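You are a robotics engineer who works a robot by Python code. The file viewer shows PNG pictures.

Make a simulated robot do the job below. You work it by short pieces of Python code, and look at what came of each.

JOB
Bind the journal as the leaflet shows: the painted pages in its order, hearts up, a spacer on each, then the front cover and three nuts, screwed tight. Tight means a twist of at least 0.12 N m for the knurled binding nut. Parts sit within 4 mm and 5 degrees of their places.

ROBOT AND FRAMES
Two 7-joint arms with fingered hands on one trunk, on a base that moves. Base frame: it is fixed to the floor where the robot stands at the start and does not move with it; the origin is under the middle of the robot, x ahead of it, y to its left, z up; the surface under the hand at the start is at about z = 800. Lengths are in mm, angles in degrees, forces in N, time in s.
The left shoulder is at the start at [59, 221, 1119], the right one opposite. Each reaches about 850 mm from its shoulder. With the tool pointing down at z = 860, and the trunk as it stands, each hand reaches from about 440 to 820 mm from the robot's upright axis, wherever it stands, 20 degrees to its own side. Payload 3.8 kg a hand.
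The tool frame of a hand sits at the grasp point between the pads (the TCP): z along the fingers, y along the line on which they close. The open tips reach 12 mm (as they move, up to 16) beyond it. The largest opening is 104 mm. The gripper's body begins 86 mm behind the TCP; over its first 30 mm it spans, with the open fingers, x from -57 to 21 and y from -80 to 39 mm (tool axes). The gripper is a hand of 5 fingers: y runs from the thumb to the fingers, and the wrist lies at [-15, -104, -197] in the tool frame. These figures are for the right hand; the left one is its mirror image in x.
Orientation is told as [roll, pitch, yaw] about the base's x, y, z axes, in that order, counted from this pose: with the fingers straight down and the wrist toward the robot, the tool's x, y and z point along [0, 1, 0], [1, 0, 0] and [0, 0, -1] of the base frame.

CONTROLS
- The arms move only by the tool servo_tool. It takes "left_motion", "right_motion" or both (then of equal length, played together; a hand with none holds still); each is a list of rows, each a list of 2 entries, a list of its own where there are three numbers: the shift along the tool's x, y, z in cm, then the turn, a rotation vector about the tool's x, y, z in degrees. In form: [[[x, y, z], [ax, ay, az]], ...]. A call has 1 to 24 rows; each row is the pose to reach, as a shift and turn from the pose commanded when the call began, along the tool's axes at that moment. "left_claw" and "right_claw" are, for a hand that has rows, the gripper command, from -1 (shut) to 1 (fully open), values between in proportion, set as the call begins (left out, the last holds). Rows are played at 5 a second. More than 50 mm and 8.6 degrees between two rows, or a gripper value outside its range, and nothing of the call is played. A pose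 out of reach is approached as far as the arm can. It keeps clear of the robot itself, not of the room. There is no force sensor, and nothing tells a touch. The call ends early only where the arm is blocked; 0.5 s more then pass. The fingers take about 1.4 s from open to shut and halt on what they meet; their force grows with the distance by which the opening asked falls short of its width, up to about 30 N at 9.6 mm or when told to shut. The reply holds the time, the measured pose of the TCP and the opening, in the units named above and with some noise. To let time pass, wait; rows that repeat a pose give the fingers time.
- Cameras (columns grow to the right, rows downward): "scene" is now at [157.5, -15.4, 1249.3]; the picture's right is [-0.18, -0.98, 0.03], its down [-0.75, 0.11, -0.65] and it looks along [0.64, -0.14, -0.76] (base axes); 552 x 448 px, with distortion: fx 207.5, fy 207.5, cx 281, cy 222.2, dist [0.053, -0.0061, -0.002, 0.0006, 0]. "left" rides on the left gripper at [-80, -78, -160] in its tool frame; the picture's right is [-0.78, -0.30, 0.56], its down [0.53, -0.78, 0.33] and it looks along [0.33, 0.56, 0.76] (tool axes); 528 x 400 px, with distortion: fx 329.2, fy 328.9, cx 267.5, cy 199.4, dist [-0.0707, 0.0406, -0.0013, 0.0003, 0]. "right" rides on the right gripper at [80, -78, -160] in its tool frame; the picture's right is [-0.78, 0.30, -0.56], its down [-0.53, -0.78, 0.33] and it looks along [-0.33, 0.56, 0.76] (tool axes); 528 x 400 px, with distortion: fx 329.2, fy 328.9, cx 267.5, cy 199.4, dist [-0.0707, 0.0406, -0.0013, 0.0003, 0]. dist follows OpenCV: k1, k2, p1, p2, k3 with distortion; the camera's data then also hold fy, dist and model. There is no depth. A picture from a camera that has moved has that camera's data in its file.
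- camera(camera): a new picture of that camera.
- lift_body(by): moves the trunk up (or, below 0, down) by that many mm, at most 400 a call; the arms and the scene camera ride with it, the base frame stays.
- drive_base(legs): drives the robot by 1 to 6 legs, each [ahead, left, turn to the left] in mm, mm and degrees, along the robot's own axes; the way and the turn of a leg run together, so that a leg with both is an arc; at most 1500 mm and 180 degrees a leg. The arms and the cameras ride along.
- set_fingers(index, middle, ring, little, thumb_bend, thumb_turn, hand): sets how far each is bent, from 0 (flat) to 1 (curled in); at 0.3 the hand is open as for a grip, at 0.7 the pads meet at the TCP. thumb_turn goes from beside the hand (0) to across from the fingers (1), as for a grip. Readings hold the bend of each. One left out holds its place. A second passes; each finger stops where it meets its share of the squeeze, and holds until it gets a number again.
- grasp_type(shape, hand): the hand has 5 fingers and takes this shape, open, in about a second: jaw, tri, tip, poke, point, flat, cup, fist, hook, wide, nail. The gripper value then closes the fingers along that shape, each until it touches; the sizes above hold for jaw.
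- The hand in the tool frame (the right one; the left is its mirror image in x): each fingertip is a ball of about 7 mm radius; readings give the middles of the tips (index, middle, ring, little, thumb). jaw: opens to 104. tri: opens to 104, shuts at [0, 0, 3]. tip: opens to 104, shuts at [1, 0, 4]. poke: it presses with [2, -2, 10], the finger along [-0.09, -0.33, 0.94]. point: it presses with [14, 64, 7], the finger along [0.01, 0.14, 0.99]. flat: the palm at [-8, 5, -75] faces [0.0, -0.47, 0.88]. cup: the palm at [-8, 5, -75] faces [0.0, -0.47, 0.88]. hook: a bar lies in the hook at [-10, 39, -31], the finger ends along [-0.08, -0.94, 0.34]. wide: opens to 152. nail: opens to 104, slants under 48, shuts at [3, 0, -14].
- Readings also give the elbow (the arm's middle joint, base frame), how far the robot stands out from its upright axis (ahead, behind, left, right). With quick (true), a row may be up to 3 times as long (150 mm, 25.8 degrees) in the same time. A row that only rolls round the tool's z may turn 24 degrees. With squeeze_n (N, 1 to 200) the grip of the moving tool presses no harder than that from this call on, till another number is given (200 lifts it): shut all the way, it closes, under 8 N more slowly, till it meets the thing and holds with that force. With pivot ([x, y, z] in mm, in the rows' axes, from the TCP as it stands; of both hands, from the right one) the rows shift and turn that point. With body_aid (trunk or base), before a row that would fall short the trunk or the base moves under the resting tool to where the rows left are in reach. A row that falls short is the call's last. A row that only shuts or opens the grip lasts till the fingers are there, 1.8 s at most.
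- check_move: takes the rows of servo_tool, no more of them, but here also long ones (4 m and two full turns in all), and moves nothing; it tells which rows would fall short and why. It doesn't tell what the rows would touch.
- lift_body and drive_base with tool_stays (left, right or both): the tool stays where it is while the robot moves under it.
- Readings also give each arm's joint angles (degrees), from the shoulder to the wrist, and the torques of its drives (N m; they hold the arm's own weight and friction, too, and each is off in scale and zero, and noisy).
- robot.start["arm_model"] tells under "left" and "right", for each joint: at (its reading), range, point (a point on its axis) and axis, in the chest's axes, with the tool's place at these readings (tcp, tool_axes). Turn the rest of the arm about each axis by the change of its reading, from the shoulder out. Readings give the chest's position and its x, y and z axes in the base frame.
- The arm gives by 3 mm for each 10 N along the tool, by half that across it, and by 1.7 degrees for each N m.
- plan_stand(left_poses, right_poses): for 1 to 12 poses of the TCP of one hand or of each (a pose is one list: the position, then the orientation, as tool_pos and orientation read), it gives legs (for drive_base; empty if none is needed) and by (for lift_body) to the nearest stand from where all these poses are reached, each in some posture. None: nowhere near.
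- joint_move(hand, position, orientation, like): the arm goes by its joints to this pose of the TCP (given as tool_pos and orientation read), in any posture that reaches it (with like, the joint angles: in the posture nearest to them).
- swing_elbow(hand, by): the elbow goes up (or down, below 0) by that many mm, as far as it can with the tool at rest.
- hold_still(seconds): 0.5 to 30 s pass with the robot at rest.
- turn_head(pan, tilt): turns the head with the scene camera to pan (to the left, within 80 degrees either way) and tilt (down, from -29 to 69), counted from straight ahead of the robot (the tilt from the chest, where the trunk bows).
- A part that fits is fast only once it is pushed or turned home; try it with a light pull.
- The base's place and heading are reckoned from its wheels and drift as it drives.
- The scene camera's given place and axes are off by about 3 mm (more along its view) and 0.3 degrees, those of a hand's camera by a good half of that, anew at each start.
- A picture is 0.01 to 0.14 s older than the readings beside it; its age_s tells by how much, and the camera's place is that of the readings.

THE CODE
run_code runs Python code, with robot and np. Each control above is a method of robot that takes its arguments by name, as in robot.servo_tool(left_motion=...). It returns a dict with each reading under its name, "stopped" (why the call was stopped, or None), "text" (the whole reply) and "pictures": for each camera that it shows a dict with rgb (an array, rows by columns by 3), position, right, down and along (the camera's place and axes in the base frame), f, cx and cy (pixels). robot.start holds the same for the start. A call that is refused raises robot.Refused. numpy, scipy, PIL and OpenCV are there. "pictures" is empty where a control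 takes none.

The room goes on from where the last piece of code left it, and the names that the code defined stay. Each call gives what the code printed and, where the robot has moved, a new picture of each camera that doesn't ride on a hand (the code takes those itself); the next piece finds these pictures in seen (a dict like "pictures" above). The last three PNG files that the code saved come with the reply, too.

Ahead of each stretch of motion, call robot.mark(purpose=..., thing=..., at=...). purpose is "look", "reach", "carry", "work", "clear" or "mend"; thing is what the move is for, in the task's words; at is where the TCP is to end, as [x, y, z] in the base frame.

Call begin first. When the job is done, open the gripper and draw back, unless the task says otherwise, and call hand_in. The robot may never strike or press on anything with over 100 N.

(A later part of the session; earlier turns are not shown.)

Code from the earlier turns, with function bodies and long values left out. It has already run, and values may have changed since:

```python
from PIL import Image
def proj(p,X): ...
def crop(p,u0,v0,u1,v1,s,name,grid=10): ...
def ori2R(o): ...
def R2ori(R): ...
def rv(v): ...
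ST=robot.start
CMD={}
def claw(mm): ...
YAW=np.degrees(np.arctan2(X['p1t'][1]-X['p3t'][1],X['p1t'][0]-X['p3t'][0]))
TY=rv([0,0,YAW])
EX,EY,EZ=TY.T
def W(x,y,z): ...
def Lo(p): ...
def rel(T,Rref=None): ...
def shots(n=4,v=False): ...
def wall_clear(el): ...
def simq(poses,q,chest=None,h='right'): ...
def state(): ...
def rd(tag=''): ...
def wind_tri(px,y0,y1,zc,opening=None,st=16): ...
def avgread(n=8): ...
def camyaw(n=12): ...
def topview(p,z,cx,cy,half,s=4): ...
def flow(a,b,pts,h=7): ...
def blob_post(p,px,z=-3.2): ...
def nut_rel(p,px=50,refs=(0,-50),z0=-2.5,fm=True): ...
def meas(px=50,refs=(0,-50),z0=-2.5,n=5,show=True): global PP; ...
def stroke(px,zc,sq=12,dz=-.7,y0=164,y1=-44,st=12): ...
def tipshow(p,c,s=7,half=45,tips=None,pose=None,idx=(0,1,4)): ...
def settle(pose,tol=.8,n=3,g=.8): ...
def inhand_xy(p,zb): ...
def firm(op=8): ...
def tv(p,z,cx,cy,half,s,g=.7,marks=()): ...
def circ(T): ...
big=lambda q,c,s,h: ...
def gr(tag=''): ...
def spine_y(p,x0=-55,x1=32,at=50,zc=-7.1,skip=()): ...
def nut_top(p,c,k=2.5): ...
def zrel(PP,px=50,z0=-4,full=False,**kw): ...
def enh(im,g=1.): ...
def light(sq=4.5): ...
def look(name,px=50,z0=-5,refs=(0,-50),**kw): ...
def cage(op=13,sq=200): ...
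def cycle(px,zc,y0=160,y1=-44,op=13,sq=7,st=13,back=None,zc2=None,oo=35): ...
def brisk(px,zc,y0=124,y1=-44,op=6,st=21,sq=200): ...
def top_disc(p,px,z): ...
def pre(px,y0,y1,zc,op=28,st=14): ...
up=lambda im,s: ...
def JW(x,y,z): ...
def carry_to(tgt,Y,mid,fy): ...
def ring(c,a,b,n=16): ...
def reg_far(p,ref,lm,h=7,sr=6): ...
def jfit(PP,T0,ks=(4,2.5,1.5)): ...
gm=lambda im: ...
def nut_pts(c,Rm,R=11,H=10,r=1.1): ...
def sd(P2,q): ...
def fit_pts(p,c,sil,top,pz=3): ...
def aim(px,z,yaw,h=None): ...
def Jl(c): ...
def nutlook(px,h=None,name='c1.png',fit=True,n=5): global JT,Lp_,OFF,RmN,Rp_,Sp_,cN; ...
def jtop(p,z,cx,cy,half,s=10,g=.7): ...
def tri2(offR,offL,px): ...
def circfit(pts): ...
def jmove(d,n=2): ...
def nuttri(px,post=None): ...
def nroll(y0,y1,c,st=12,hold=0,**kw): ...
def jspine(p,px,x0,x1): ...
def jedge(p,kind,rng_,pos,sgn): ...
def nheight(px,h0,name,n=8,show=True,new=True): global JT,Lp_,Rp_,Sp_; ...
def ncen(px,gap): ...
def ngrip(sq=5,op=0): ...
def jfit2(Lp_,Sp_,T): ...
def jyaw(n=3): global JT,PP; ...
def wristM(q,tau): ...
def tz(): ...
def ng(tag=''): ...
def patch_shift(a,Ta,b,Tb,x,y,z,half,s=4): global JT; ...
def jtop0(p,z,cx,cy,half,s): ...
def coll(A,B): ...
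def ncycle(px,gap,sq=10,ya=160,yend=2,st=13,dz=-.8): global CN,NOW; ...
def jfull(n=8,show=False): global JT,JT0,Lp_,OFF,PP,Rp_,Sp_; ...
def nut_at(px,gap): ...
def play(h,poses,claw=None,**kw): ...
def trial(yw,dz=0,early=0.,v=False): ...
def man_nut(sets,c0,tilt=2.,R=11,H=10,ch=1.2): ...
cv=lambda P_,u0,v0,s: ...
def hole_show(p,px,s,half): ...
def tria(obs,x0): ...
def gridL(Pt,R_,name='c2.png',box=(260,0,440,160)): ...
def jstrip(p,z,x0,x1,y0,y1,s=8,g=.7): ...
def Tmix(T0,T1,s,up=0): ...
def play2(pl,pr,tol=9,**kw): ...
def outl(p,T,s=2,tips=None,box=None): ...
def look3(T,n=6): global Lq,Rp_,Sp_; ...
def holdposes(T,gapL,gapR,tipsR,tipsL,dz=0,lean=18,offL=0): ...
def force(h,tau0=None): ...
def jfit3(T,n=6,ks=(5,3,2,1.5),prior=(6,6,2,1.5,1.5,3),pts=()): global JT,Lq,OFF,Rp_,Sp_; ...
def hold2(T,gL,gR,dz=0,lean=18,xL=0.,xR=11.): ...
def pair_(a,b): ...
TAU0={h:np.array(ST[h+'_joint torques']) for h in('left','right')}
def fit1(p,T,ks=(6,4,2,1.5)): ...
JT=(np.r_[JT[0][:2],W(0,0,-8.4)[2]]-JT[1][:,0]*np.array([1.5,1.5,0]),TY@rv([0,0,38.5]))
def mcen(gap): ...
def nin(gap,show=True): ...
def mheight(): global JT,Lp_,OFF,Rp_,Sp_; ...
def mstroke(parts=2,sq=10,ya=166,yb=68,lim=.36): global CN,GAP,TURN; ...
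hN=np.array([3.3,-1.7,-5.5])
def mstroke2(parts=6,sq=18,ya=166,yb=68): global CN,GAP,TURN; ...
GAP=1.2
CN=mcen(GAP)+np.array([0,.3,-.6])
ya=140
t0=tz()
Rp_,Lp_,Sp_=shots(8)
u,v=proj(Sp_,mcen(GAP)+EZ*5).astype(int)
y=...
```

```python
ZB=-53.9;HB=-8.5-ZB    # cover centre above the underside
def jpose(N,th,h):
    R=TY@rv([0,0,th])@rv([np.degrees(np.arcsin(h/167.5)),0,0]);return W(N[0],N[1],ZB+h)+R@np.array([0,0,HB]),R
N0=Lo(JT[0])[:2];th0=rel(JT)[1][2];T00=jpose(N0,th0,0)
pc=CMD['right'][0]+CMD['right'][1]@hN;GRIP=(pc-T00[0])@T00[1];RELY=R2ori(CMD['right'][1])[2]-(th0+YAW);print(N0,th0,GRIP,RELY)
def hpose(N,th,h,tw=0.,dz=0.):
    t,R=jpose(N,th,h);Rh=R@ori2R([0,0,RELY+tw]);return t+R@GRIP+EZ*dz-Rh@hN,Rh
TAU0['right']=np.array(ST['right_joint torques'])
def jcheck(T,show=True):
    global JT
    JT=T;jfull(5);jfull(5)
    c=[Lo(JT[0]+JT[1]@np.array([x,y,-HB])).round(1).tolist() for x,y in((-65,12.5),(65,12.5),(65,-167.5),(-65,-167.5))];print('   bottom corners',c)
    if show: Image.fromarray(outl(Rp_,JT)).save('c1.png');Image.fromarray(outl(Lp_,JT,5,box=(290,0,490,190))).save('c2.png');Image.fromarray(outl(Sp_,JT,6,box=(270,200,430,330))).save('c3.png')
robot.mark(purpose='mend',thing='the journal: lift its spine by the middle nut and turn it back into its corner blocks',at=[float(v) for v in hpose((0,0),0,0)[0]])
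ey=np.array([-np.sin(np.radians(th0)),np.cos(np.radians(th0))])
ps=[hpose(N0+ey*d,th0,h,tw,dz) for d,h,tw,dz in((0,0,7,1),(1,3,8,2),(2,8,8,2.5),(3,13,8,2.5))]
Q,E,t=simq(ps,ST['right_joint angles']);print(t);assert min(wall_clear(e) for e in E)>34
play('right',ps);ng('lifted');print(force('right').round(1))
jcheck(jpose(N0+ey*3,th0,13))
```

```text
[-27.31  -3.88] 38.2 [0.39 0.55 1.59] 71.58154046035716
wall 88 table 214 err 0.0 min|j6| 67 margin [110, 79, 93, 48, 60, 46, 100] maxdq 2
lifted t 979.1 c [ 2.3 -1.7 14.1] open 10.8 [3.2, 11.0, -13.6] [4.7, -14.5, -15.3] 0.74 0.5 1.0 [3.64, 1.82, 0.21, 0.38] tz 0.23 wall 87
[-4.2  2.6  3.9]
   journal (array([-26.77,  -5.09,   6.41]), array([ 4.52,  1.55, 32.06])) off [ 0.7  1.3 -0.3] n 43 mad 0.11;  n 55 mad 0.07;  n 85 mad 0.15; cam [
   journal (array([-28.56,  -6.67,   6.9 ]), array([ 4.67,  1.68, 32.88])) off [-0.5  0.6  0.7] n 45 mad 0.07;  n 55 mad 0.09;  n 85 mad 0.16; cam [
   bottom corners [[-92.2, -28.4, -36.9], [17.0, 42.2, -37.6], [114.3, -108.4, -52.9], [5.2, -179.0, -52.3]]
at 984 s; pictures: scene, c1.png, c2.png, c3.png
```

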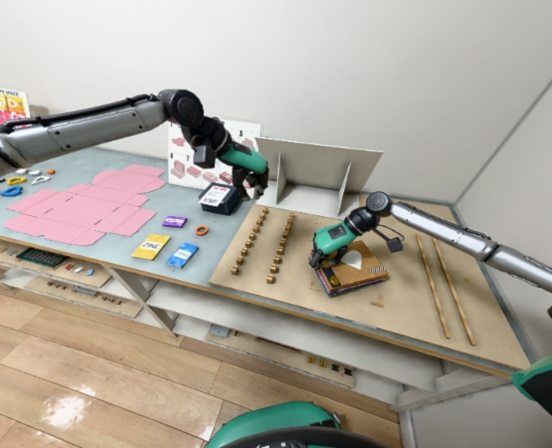

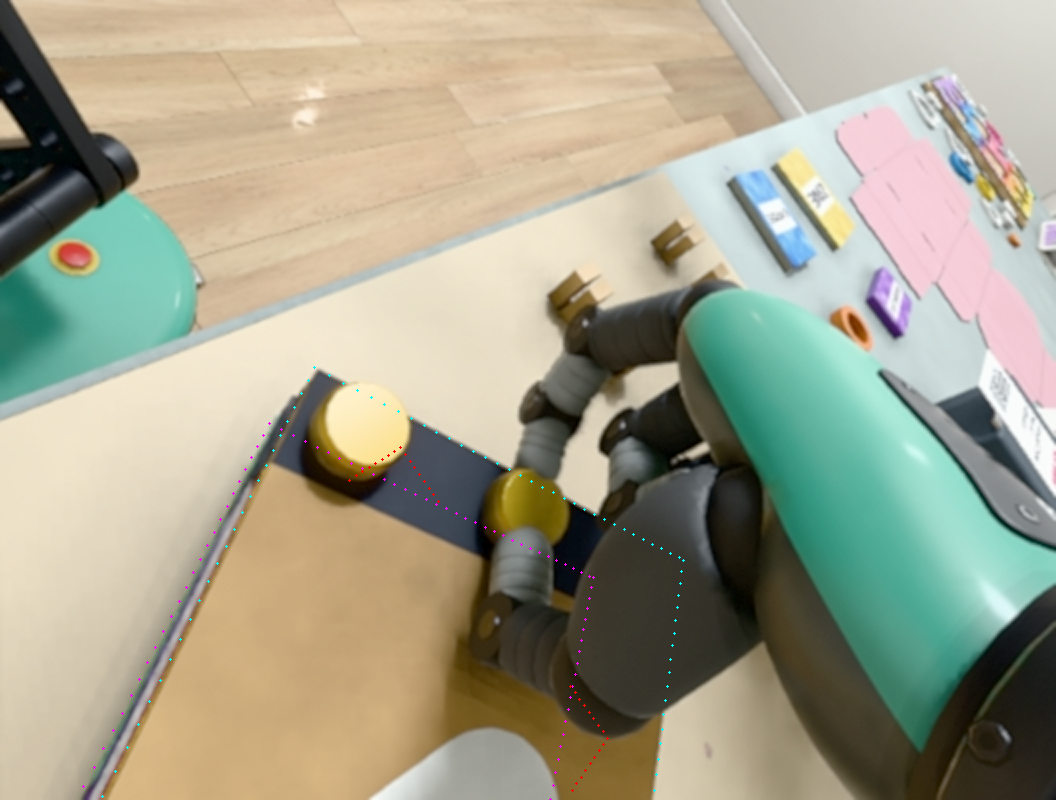

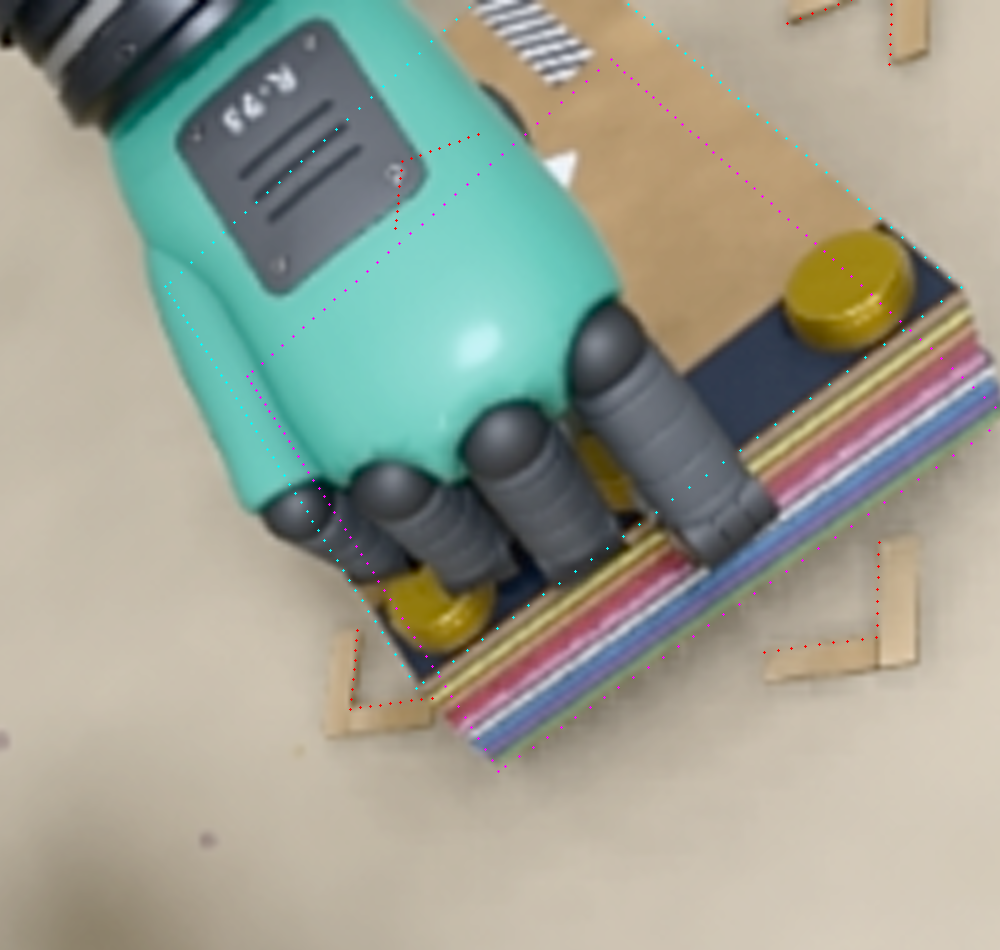

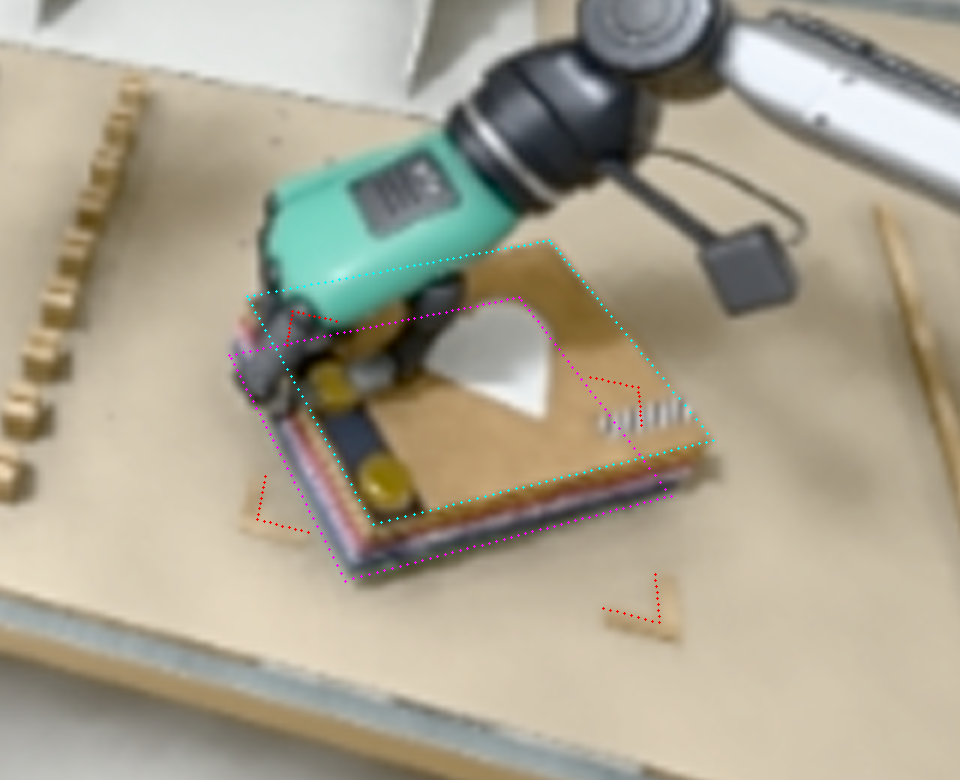

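```python
N1=N0+ey*3
wp=[(N1+ey*6,32.5),((-34,10),29),((-32,15),24),((-30,18),18.5),((-30,18),13)]
for N,th in wp:
    a=np.radians(th);print(round((np.array([66.1,-143.4])-N)@[np.sin(a),-np.cos(a)]-167,1),(np.array(N)+[-65*np.cos(a)+167*np.sin(a),-65*np.sin(a)-167*np.cos(a)]).round(1),end=' | ')
ps=[hpose(N,th,13,tw,1) for (N,th),tw in zip(wp,(12,12,11,11,11))]
Q,E,t=simq(ps,ST['right_joint angles']);print(t);assert min(wall_clear(e) for e in E)>34
play('right',ps);ng('turned')
JT=jpose((-30,18),13,15);jfull(2);jfull(2)
c=[Lo(JT[0]+JT[1]@np.array([x,y,-HB])).round(1).tolist() for x,y in((-65,12.5),(65,12.5),(65,-167.5),(-65,-167.5))];print('   bottom corners',c)
Image.fromarray(outl(Lp_,JT,5,box=(300,0,500,190))).save('c2.png');Image.fromarray(outl(Sp_,JT,6,box=(270,200,430,330))).save('c3.png')
```

```text
9.8 [   2.  -172.6] | 15.7 [  -9.9 -167.6] | 17.6 [ -23.5 -164. ] | 16.6 [ -38.7 -161. ] | 11.9 [ -55.8 -159.3] | wall 65 table 214 err 0.0 min|j6| 51 margin [105, 80, 95, 39, 61, 48, 103] maxdq 6
turned t 985.6 c [ 1.6 17.2 13.9] open 10.3 [11.0, 10.8, -14.0] [1.4, -14.8, -15.1] 0.74 0.5 1.0 [4.06, 1.3, 0.65, 0.34] tz 0.19 wall 69
   journal (array([-38.48,   8.61,   5.46]), array([ 4.92,  0.92, 30.72])) off [-2.   1.  -1.1] n 29 mad 0.1;  n 23 mad 0.17;  n 85 mad 0.16; cam [-
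   journal (array([-38.69,   8.38,   5.26]), array([ 4.76,  1.34, 30.85])) off [-1.3  1.2 -1.1] n 31 mad 0.06;  n 22 mad 0.11;  n 87 mad 0.18; cam [
   bottom corners [[-102.9, -11.0, -38.9], [8.7, 55.7, -38.9], [100.7, -98.2, -54.3], [-10.9, -164.9, -54.2]]
at 986 s; pictures: scene, c2.png, c3.png
```

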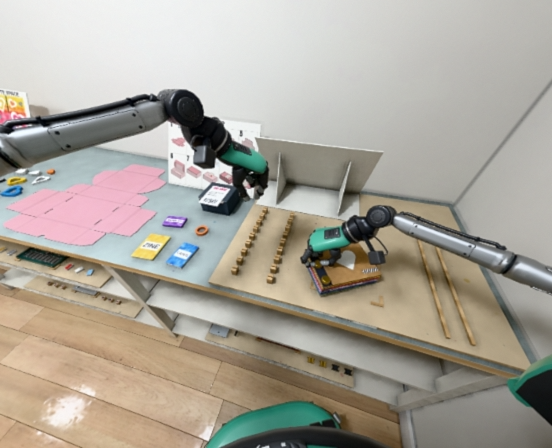

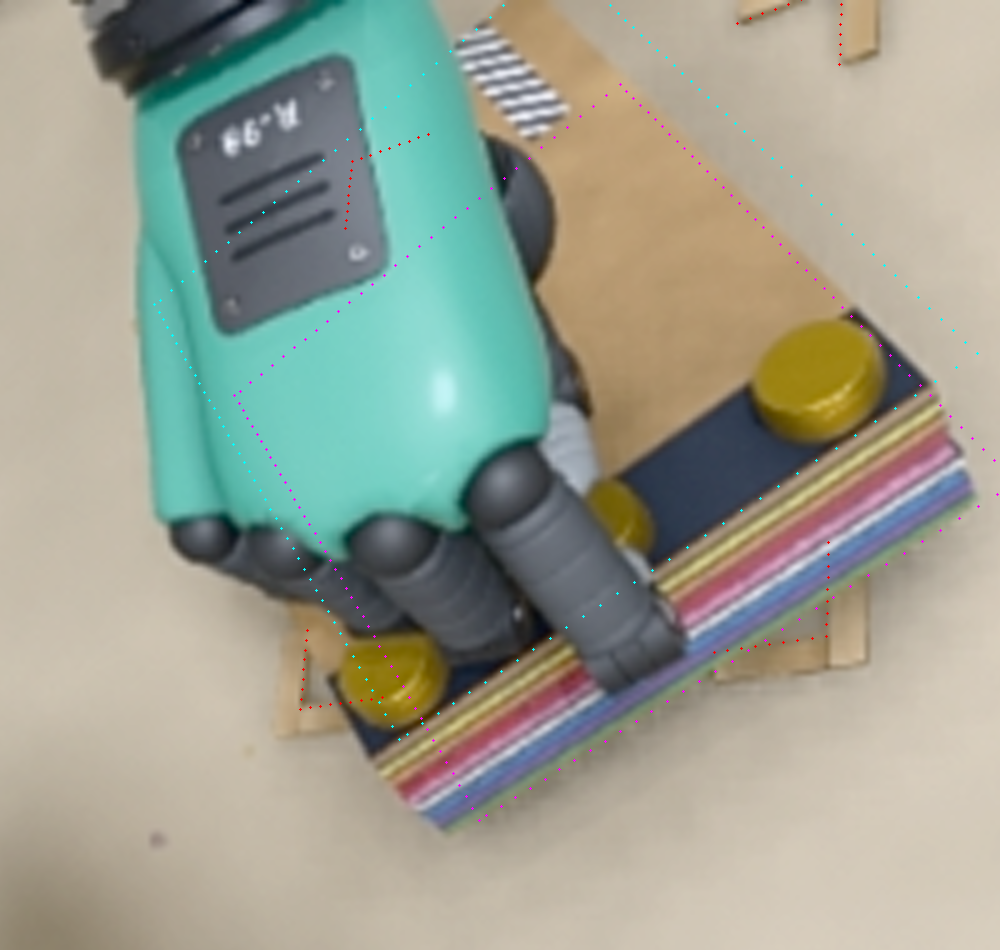

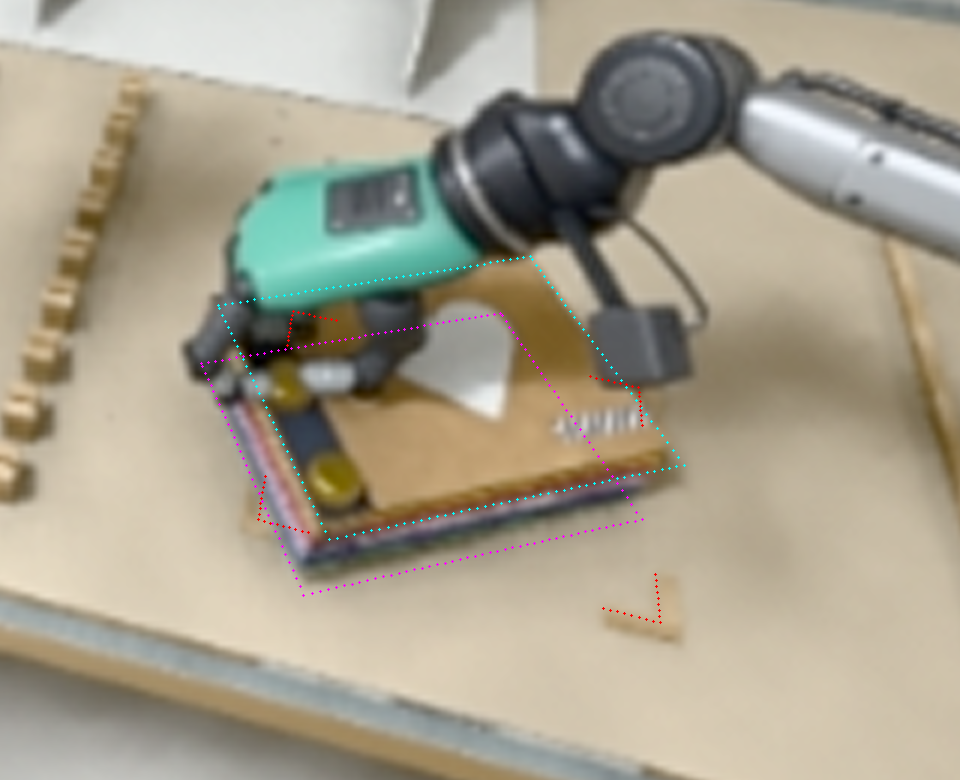

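```python
jcheck(jpose((-29.5,18),29,15))
print(ST['right_fingertips'],ST['right_orientation'],force('right').round(1))
```

```text
journal (array([-31.55,  13.87,   6.79]), array([ 4.63,  1.78, 30.88])) off [-2.   2.2  1. ] n 50 mad 0.12;  n 61 mad 0.07;  n 76 mad 0.14; cam [
   journal (array([-31.5 ,  13.65,   6.25]), array([ 4.38,  2.06, 30.95])) off [-2.1  1.9  0.5] n 46 mad 0.17;  n 62 mad 0.07;  n 74 mad 0.11; cam [
   bottom corners [[-96.1, -6.3, -37.0], [15.3, 60.7, -38.9], [107.6, -93.2, -53.7], [-3.9, -160.1, -51.8]]
[[11.0, 10.8, -14.0], [-9.0, -2.0, -59.0], [-24.5, -4.2, -65.6], [-35.7, -6.0, -70.2], [1.4, -14.8, -15.1]] [0.6, -4.3, 91.1] [-2.8  2.1  2. ]
at 986 s; pictures: c1.png, c2.png, c3.png
```

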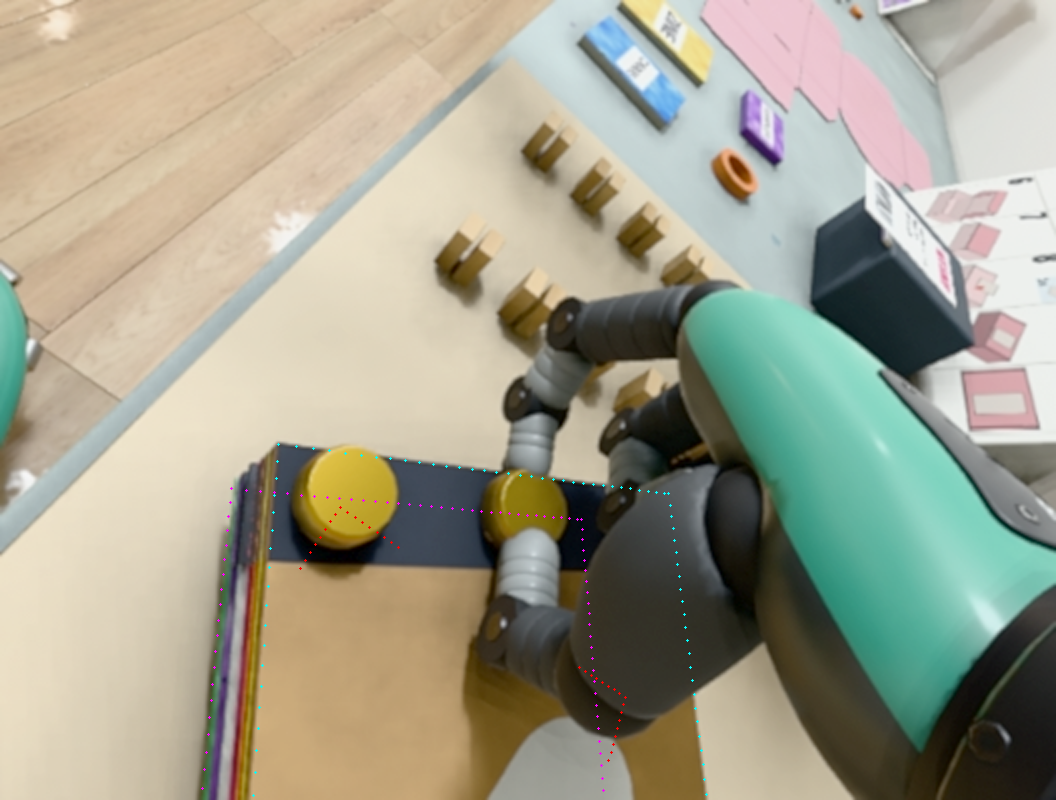

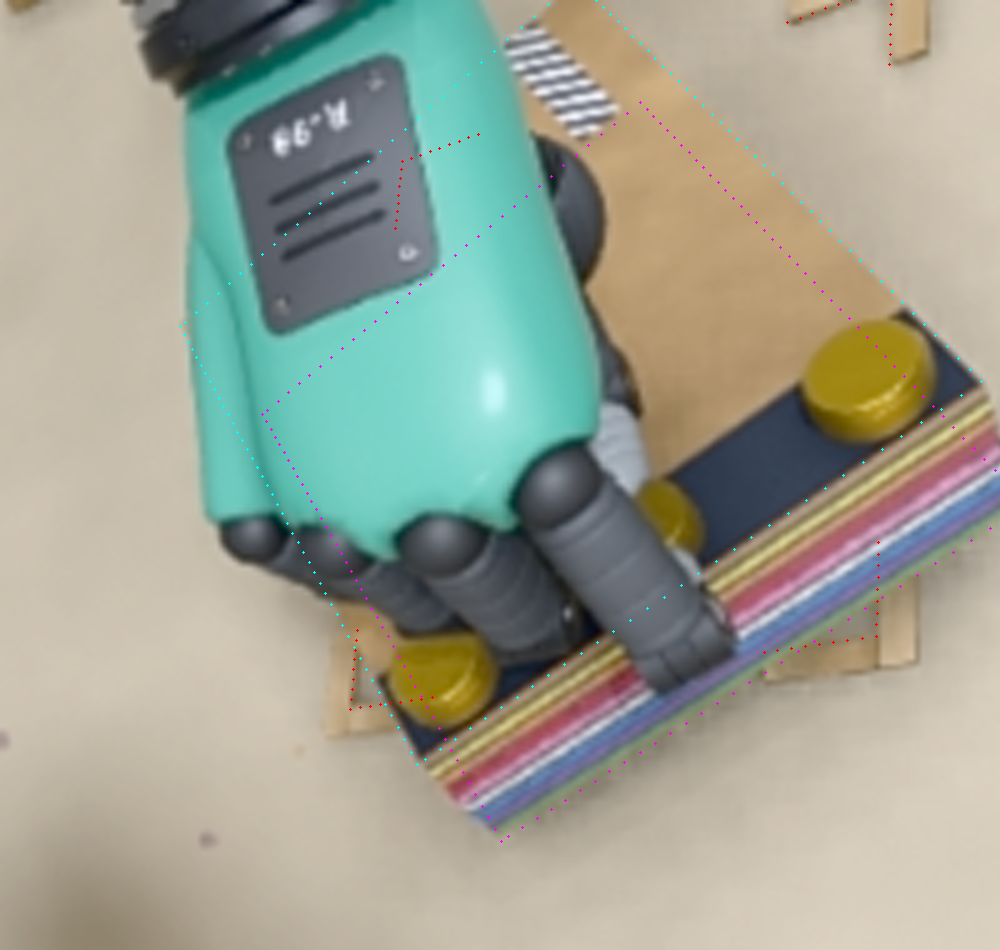

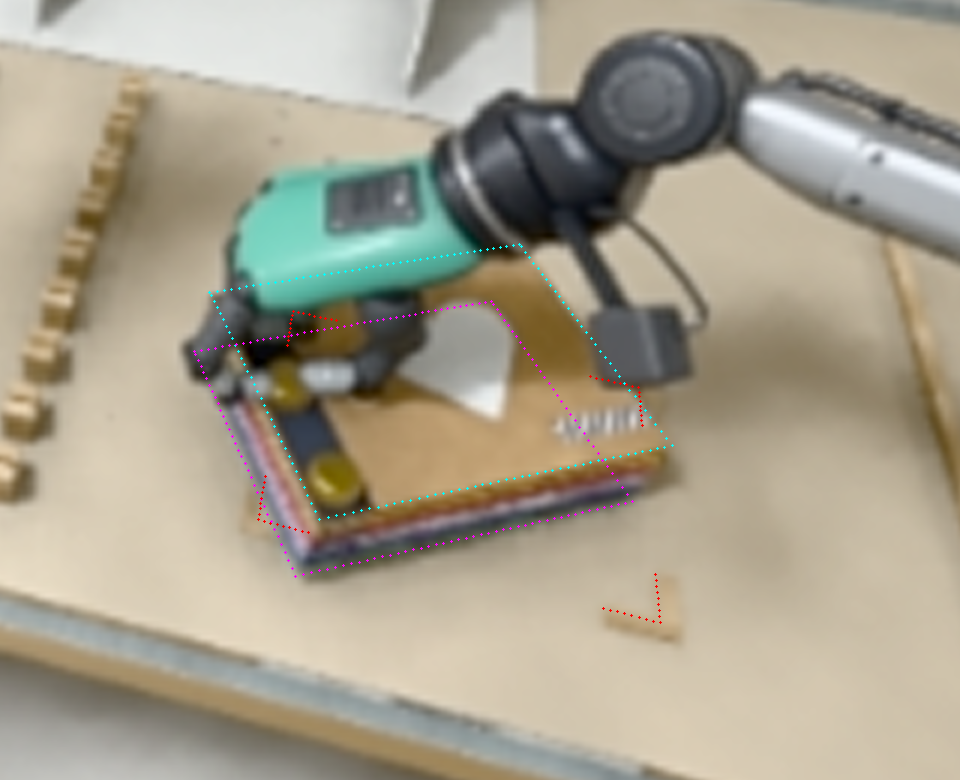

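```python
def hmove(d,dyaw,n=2):
    p0,R0=CMD['right'];c0=p0+R0@hN;ps=[]
    for k in np.arange(1,n+1)/n:
        R_=rv([0,0,dyaw*k])@R0;ps.append((c0+TY@np.array(d,float)*k-R_@hN,R_))
    Q,E,t=simq(ps,ST['right_joint angles']);assert min(wall_clear(e) for e in E)>34,t
    play('right',ps);ng('moved')
hmove((-2,4,-2),-8)
jcheck((JT[0]+TY@np.array([-2,4,-2.]),rv([0,0,-2])@JT[1]))
```

```text
moved t 986.5 c [ 0.9 22.  11.2] open 10.0 [13.8, 10.8, -12.9] [4.0, -15.4, -15.2] 0.74 0.5 1.0 [4.08, 1.03, 0.86, 0.42] tz 0.31 wall 58
   journal (array([-34.65,  17.43,   4.39]), array([ 4.11,  1.67, 24.63])) off [-0.1  2.2  0. ] n 50 mad 0.11;  n 61 mad 0.08;  n 68 mad 0.31; cam [
   journal (array([-34.63,  17.46,   4.45]), array([ 4.12,  1.59, 24.63])) off [-0.1  2.2  0.1] n 50 mad 0.12;  n 61 mad 0.08;  n 66 mad 0.3; cam [ 
   bottom corners [[-100.8, 4.6, -39.1], [17.3, 58.8, -40.6], [92.1, -104.4, -54.2], [-26.0, -158.6, -52.7]]
at 987 s; pictures: scene, c1.png, c2.png, c3.png
```

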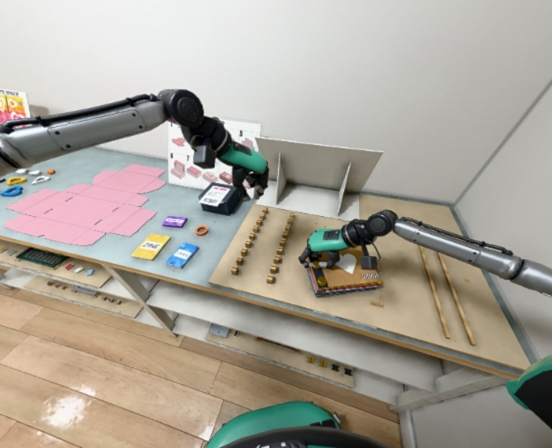

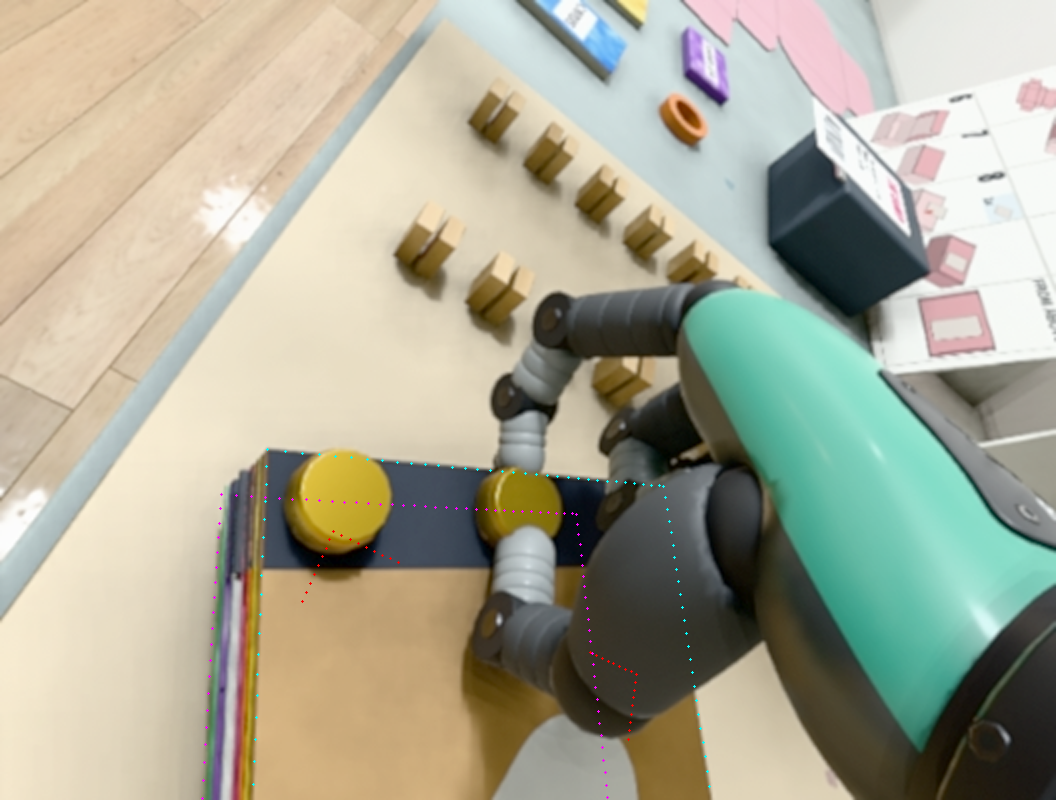

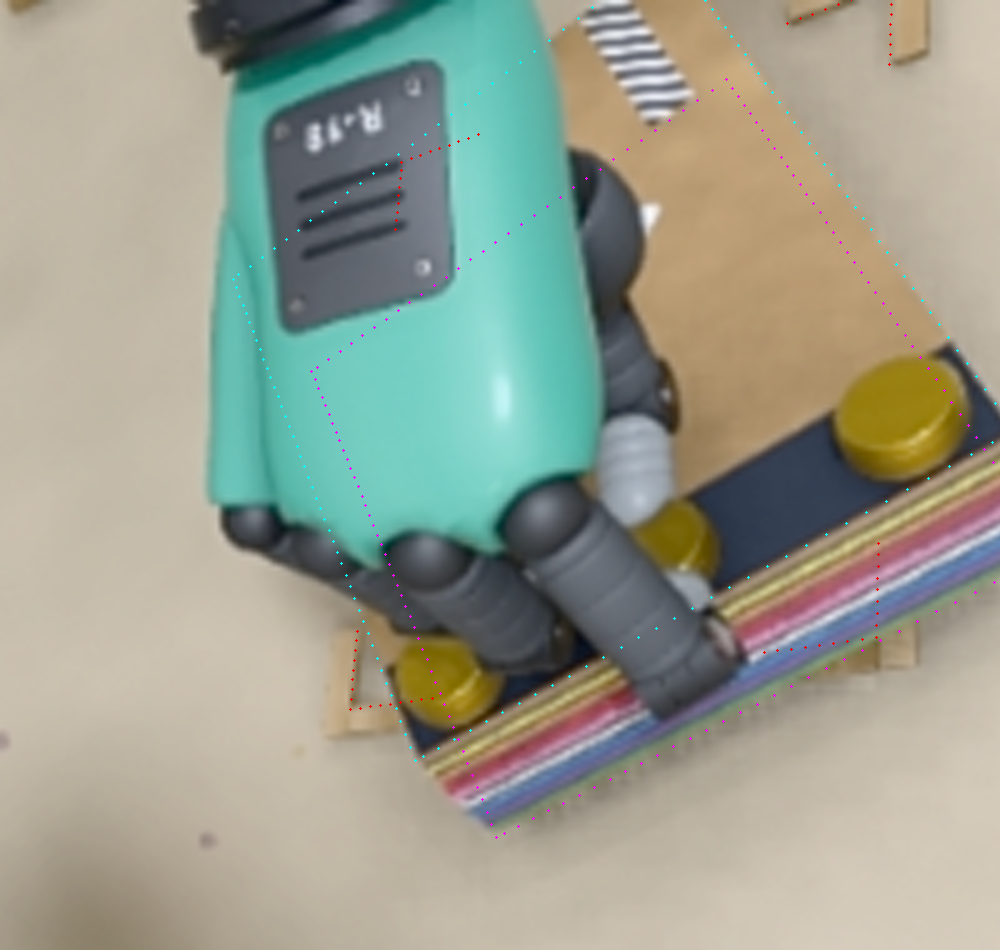

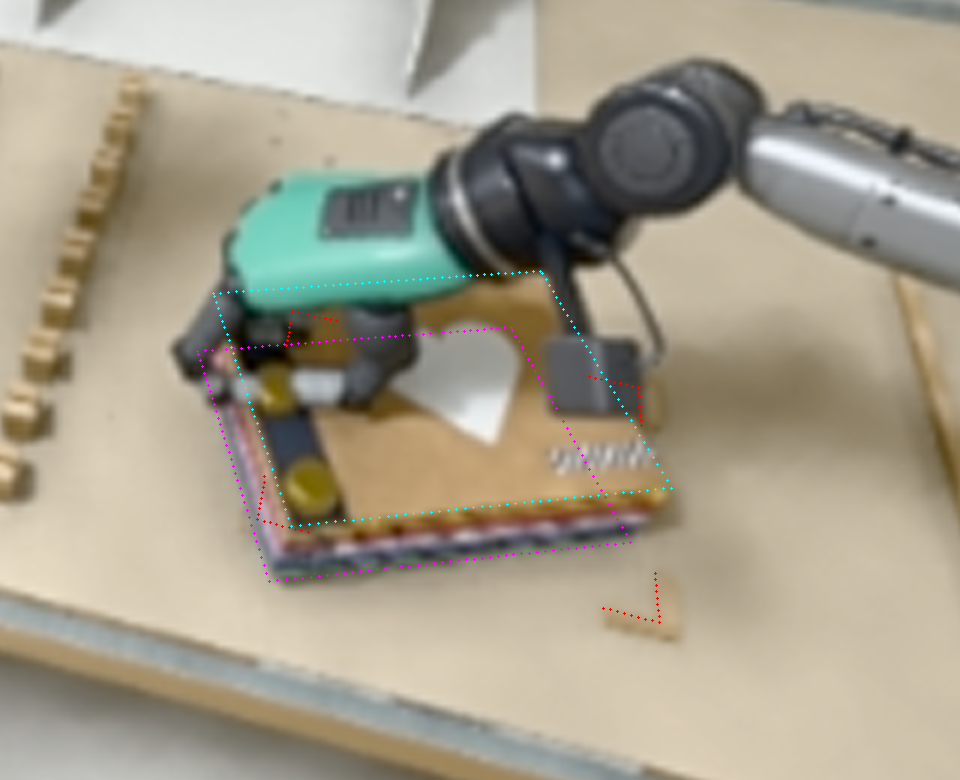

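```python
hmove((0,-5,-1),-9,3)
jcheck((JT[0]+TY@np.array([0,-5,-1.]),rv([0,0,-8])@JT[1]))
```

```text
moved t 987.6 c [-0.2 18.6 10.3] open 7.3 [4.4, 10.1, -13.1] [2.8, -13.6, -14.9] 0.74 0.5 1.0 [3.82, 0.55, 0.9, 0.21] tz 0.11 wall 47
   journal (array([-36.24,  15.31,   3.63]), array([ 3.61,  1.43, 13.08])) off [-1.2  1.9  0.4] n 47 mad 0.12;  n 51 mad 0.11;  n 81 mad 0.38; cam [
   journal (array([-36.23,  15.31,   3.56]), array([ 3.49,  1.49, 13.08])) off [-1.2  2.   0.3] n 46 mad 0.13;  n 51 mad 0.11;  n 81 mad 0.3; cam [-
   bottom corners [[-103.8, 15.3, -39.7], [22.8, 44.8, -42.2], [63.3, -130.2, -53.6], [-63.2, -159.7, -51.1]]
at 988 s; pictures: scene, c1.png, c2.png, c3.png
```

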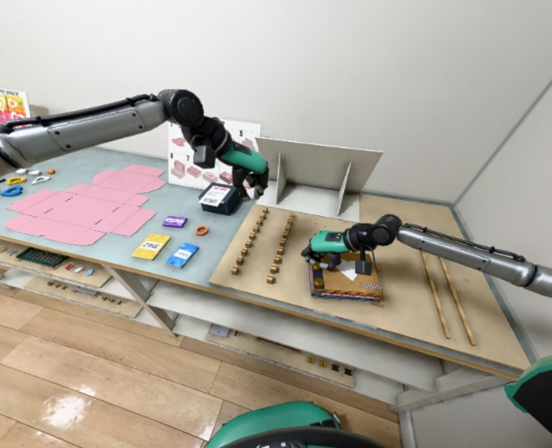

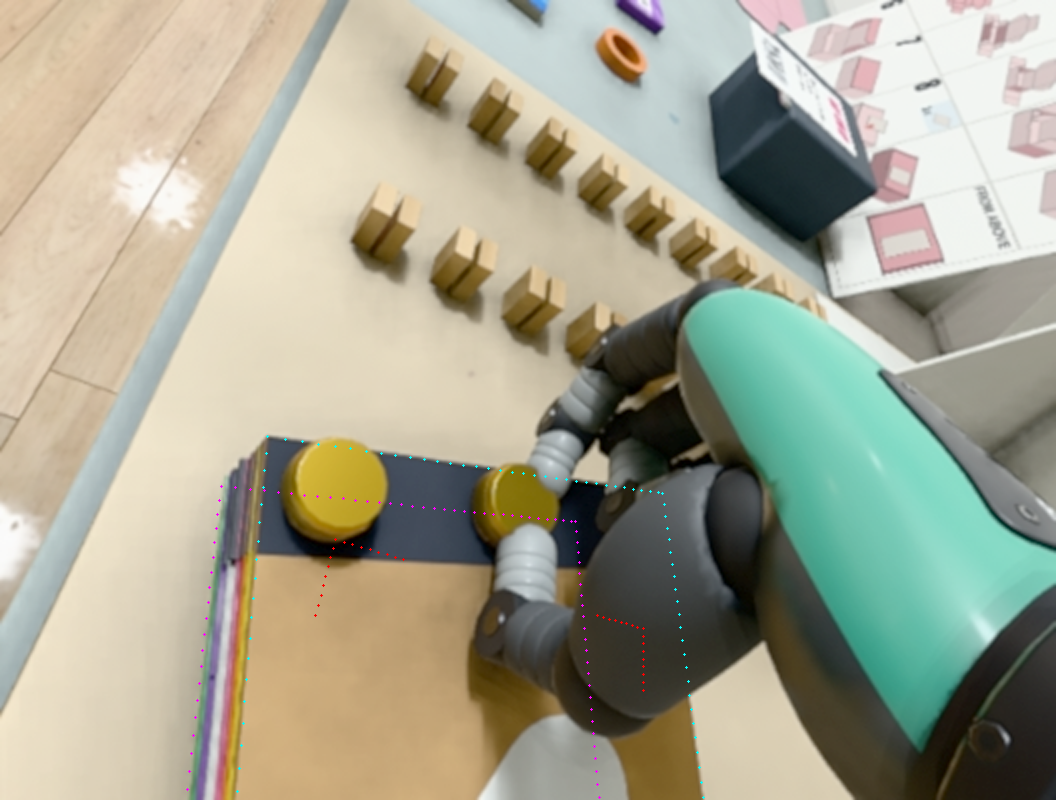

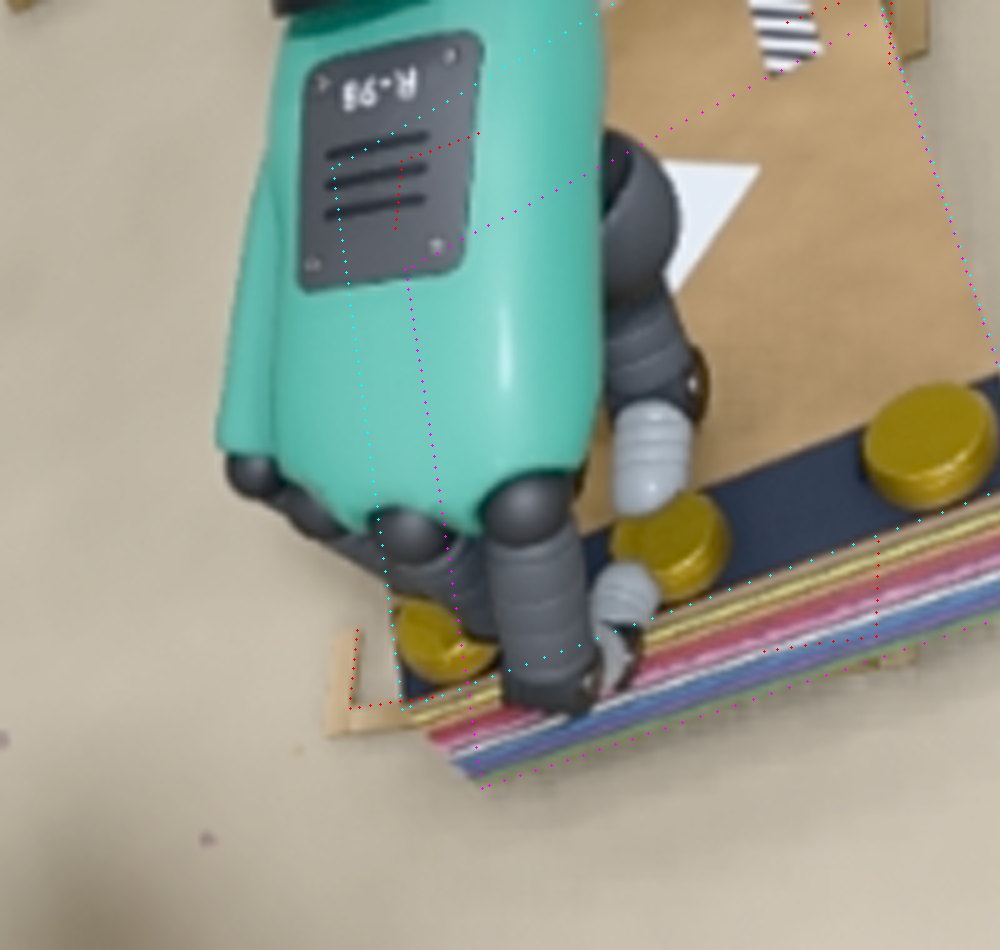

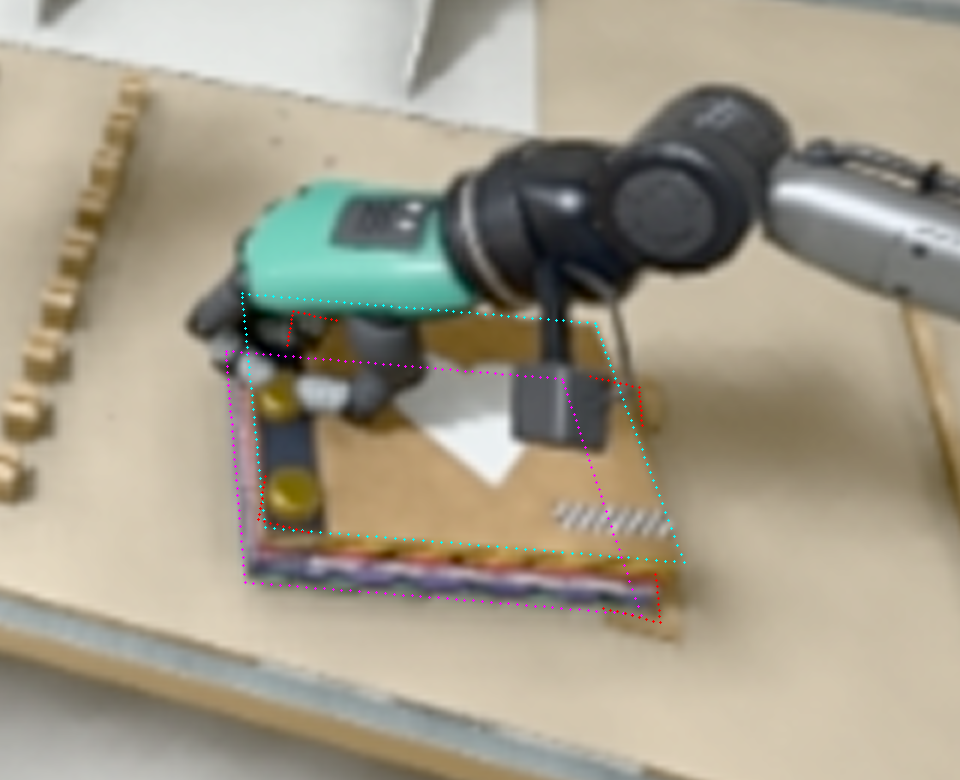

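```python
p0,R0=CMD['right'];ps=[(p0-EZ*k,R0) for k in (3,6,8.5)]
play('right',ps);ng('down')
p0,R0=CMD['right'];play('right',[(p0,R0),(p0+EZ*1.5,R0),(p0+EZ*3,R0)],claw=claw(34),squeeze_n=200);ng('open')
jcheck(jpose(Lo(JT[0])[:2]+[-.3,2],13,4));c_=nut_at(0,1.2)
```

```text
down t 988.4 c [-0.  16.3  3.1] open 7.6 [2.8, 9.7, -13.0] [1.7, -14.3, -15.0] 0.74 0.5 1.0 [3.42, 0.51, 0.67, 0.11] tz -0.01 wall 45
open t 990.5 c [ 0.5 15.8  4. ] open 38.2 [1.9, 24.7, -13.5] [1.9, -28.1, -15.3] 0.68 0.43 1.0 [3.15, 0.49, 0.68, 0.12] tz 0.01 wall 46
   journal (array([-34.9 ,  13.45,  -4.39]), array([ 0.66,  0.59, 12.93])) off [ 0.9  1.6 -0.4] n 46 mad 0.06;  n 51 mad 0.11;  n 76 mad 0.66; cam [
   journal (array([-34.87,  13.53,  -4.41]), array([ 0.86,  1.05, 12.88])) off [-0.9  1.5  0.6] n 46 mad 0.1;  n 50 mad 0.15;  n 71 mad 0.6; cam [-0
   bottom corners [[-101.9, 11.8, -48.5], [24.8, 40.8, -50.7], [64.9, -134.7, -53.7], [-61.8, -163.6, -51.6]]
   nut [-0.36  0.72 -5.86] in tool [ 9.4 -2.8 -6.3]
at 991 s; pictures: scene, c1.png, c2.png, c3.png
```

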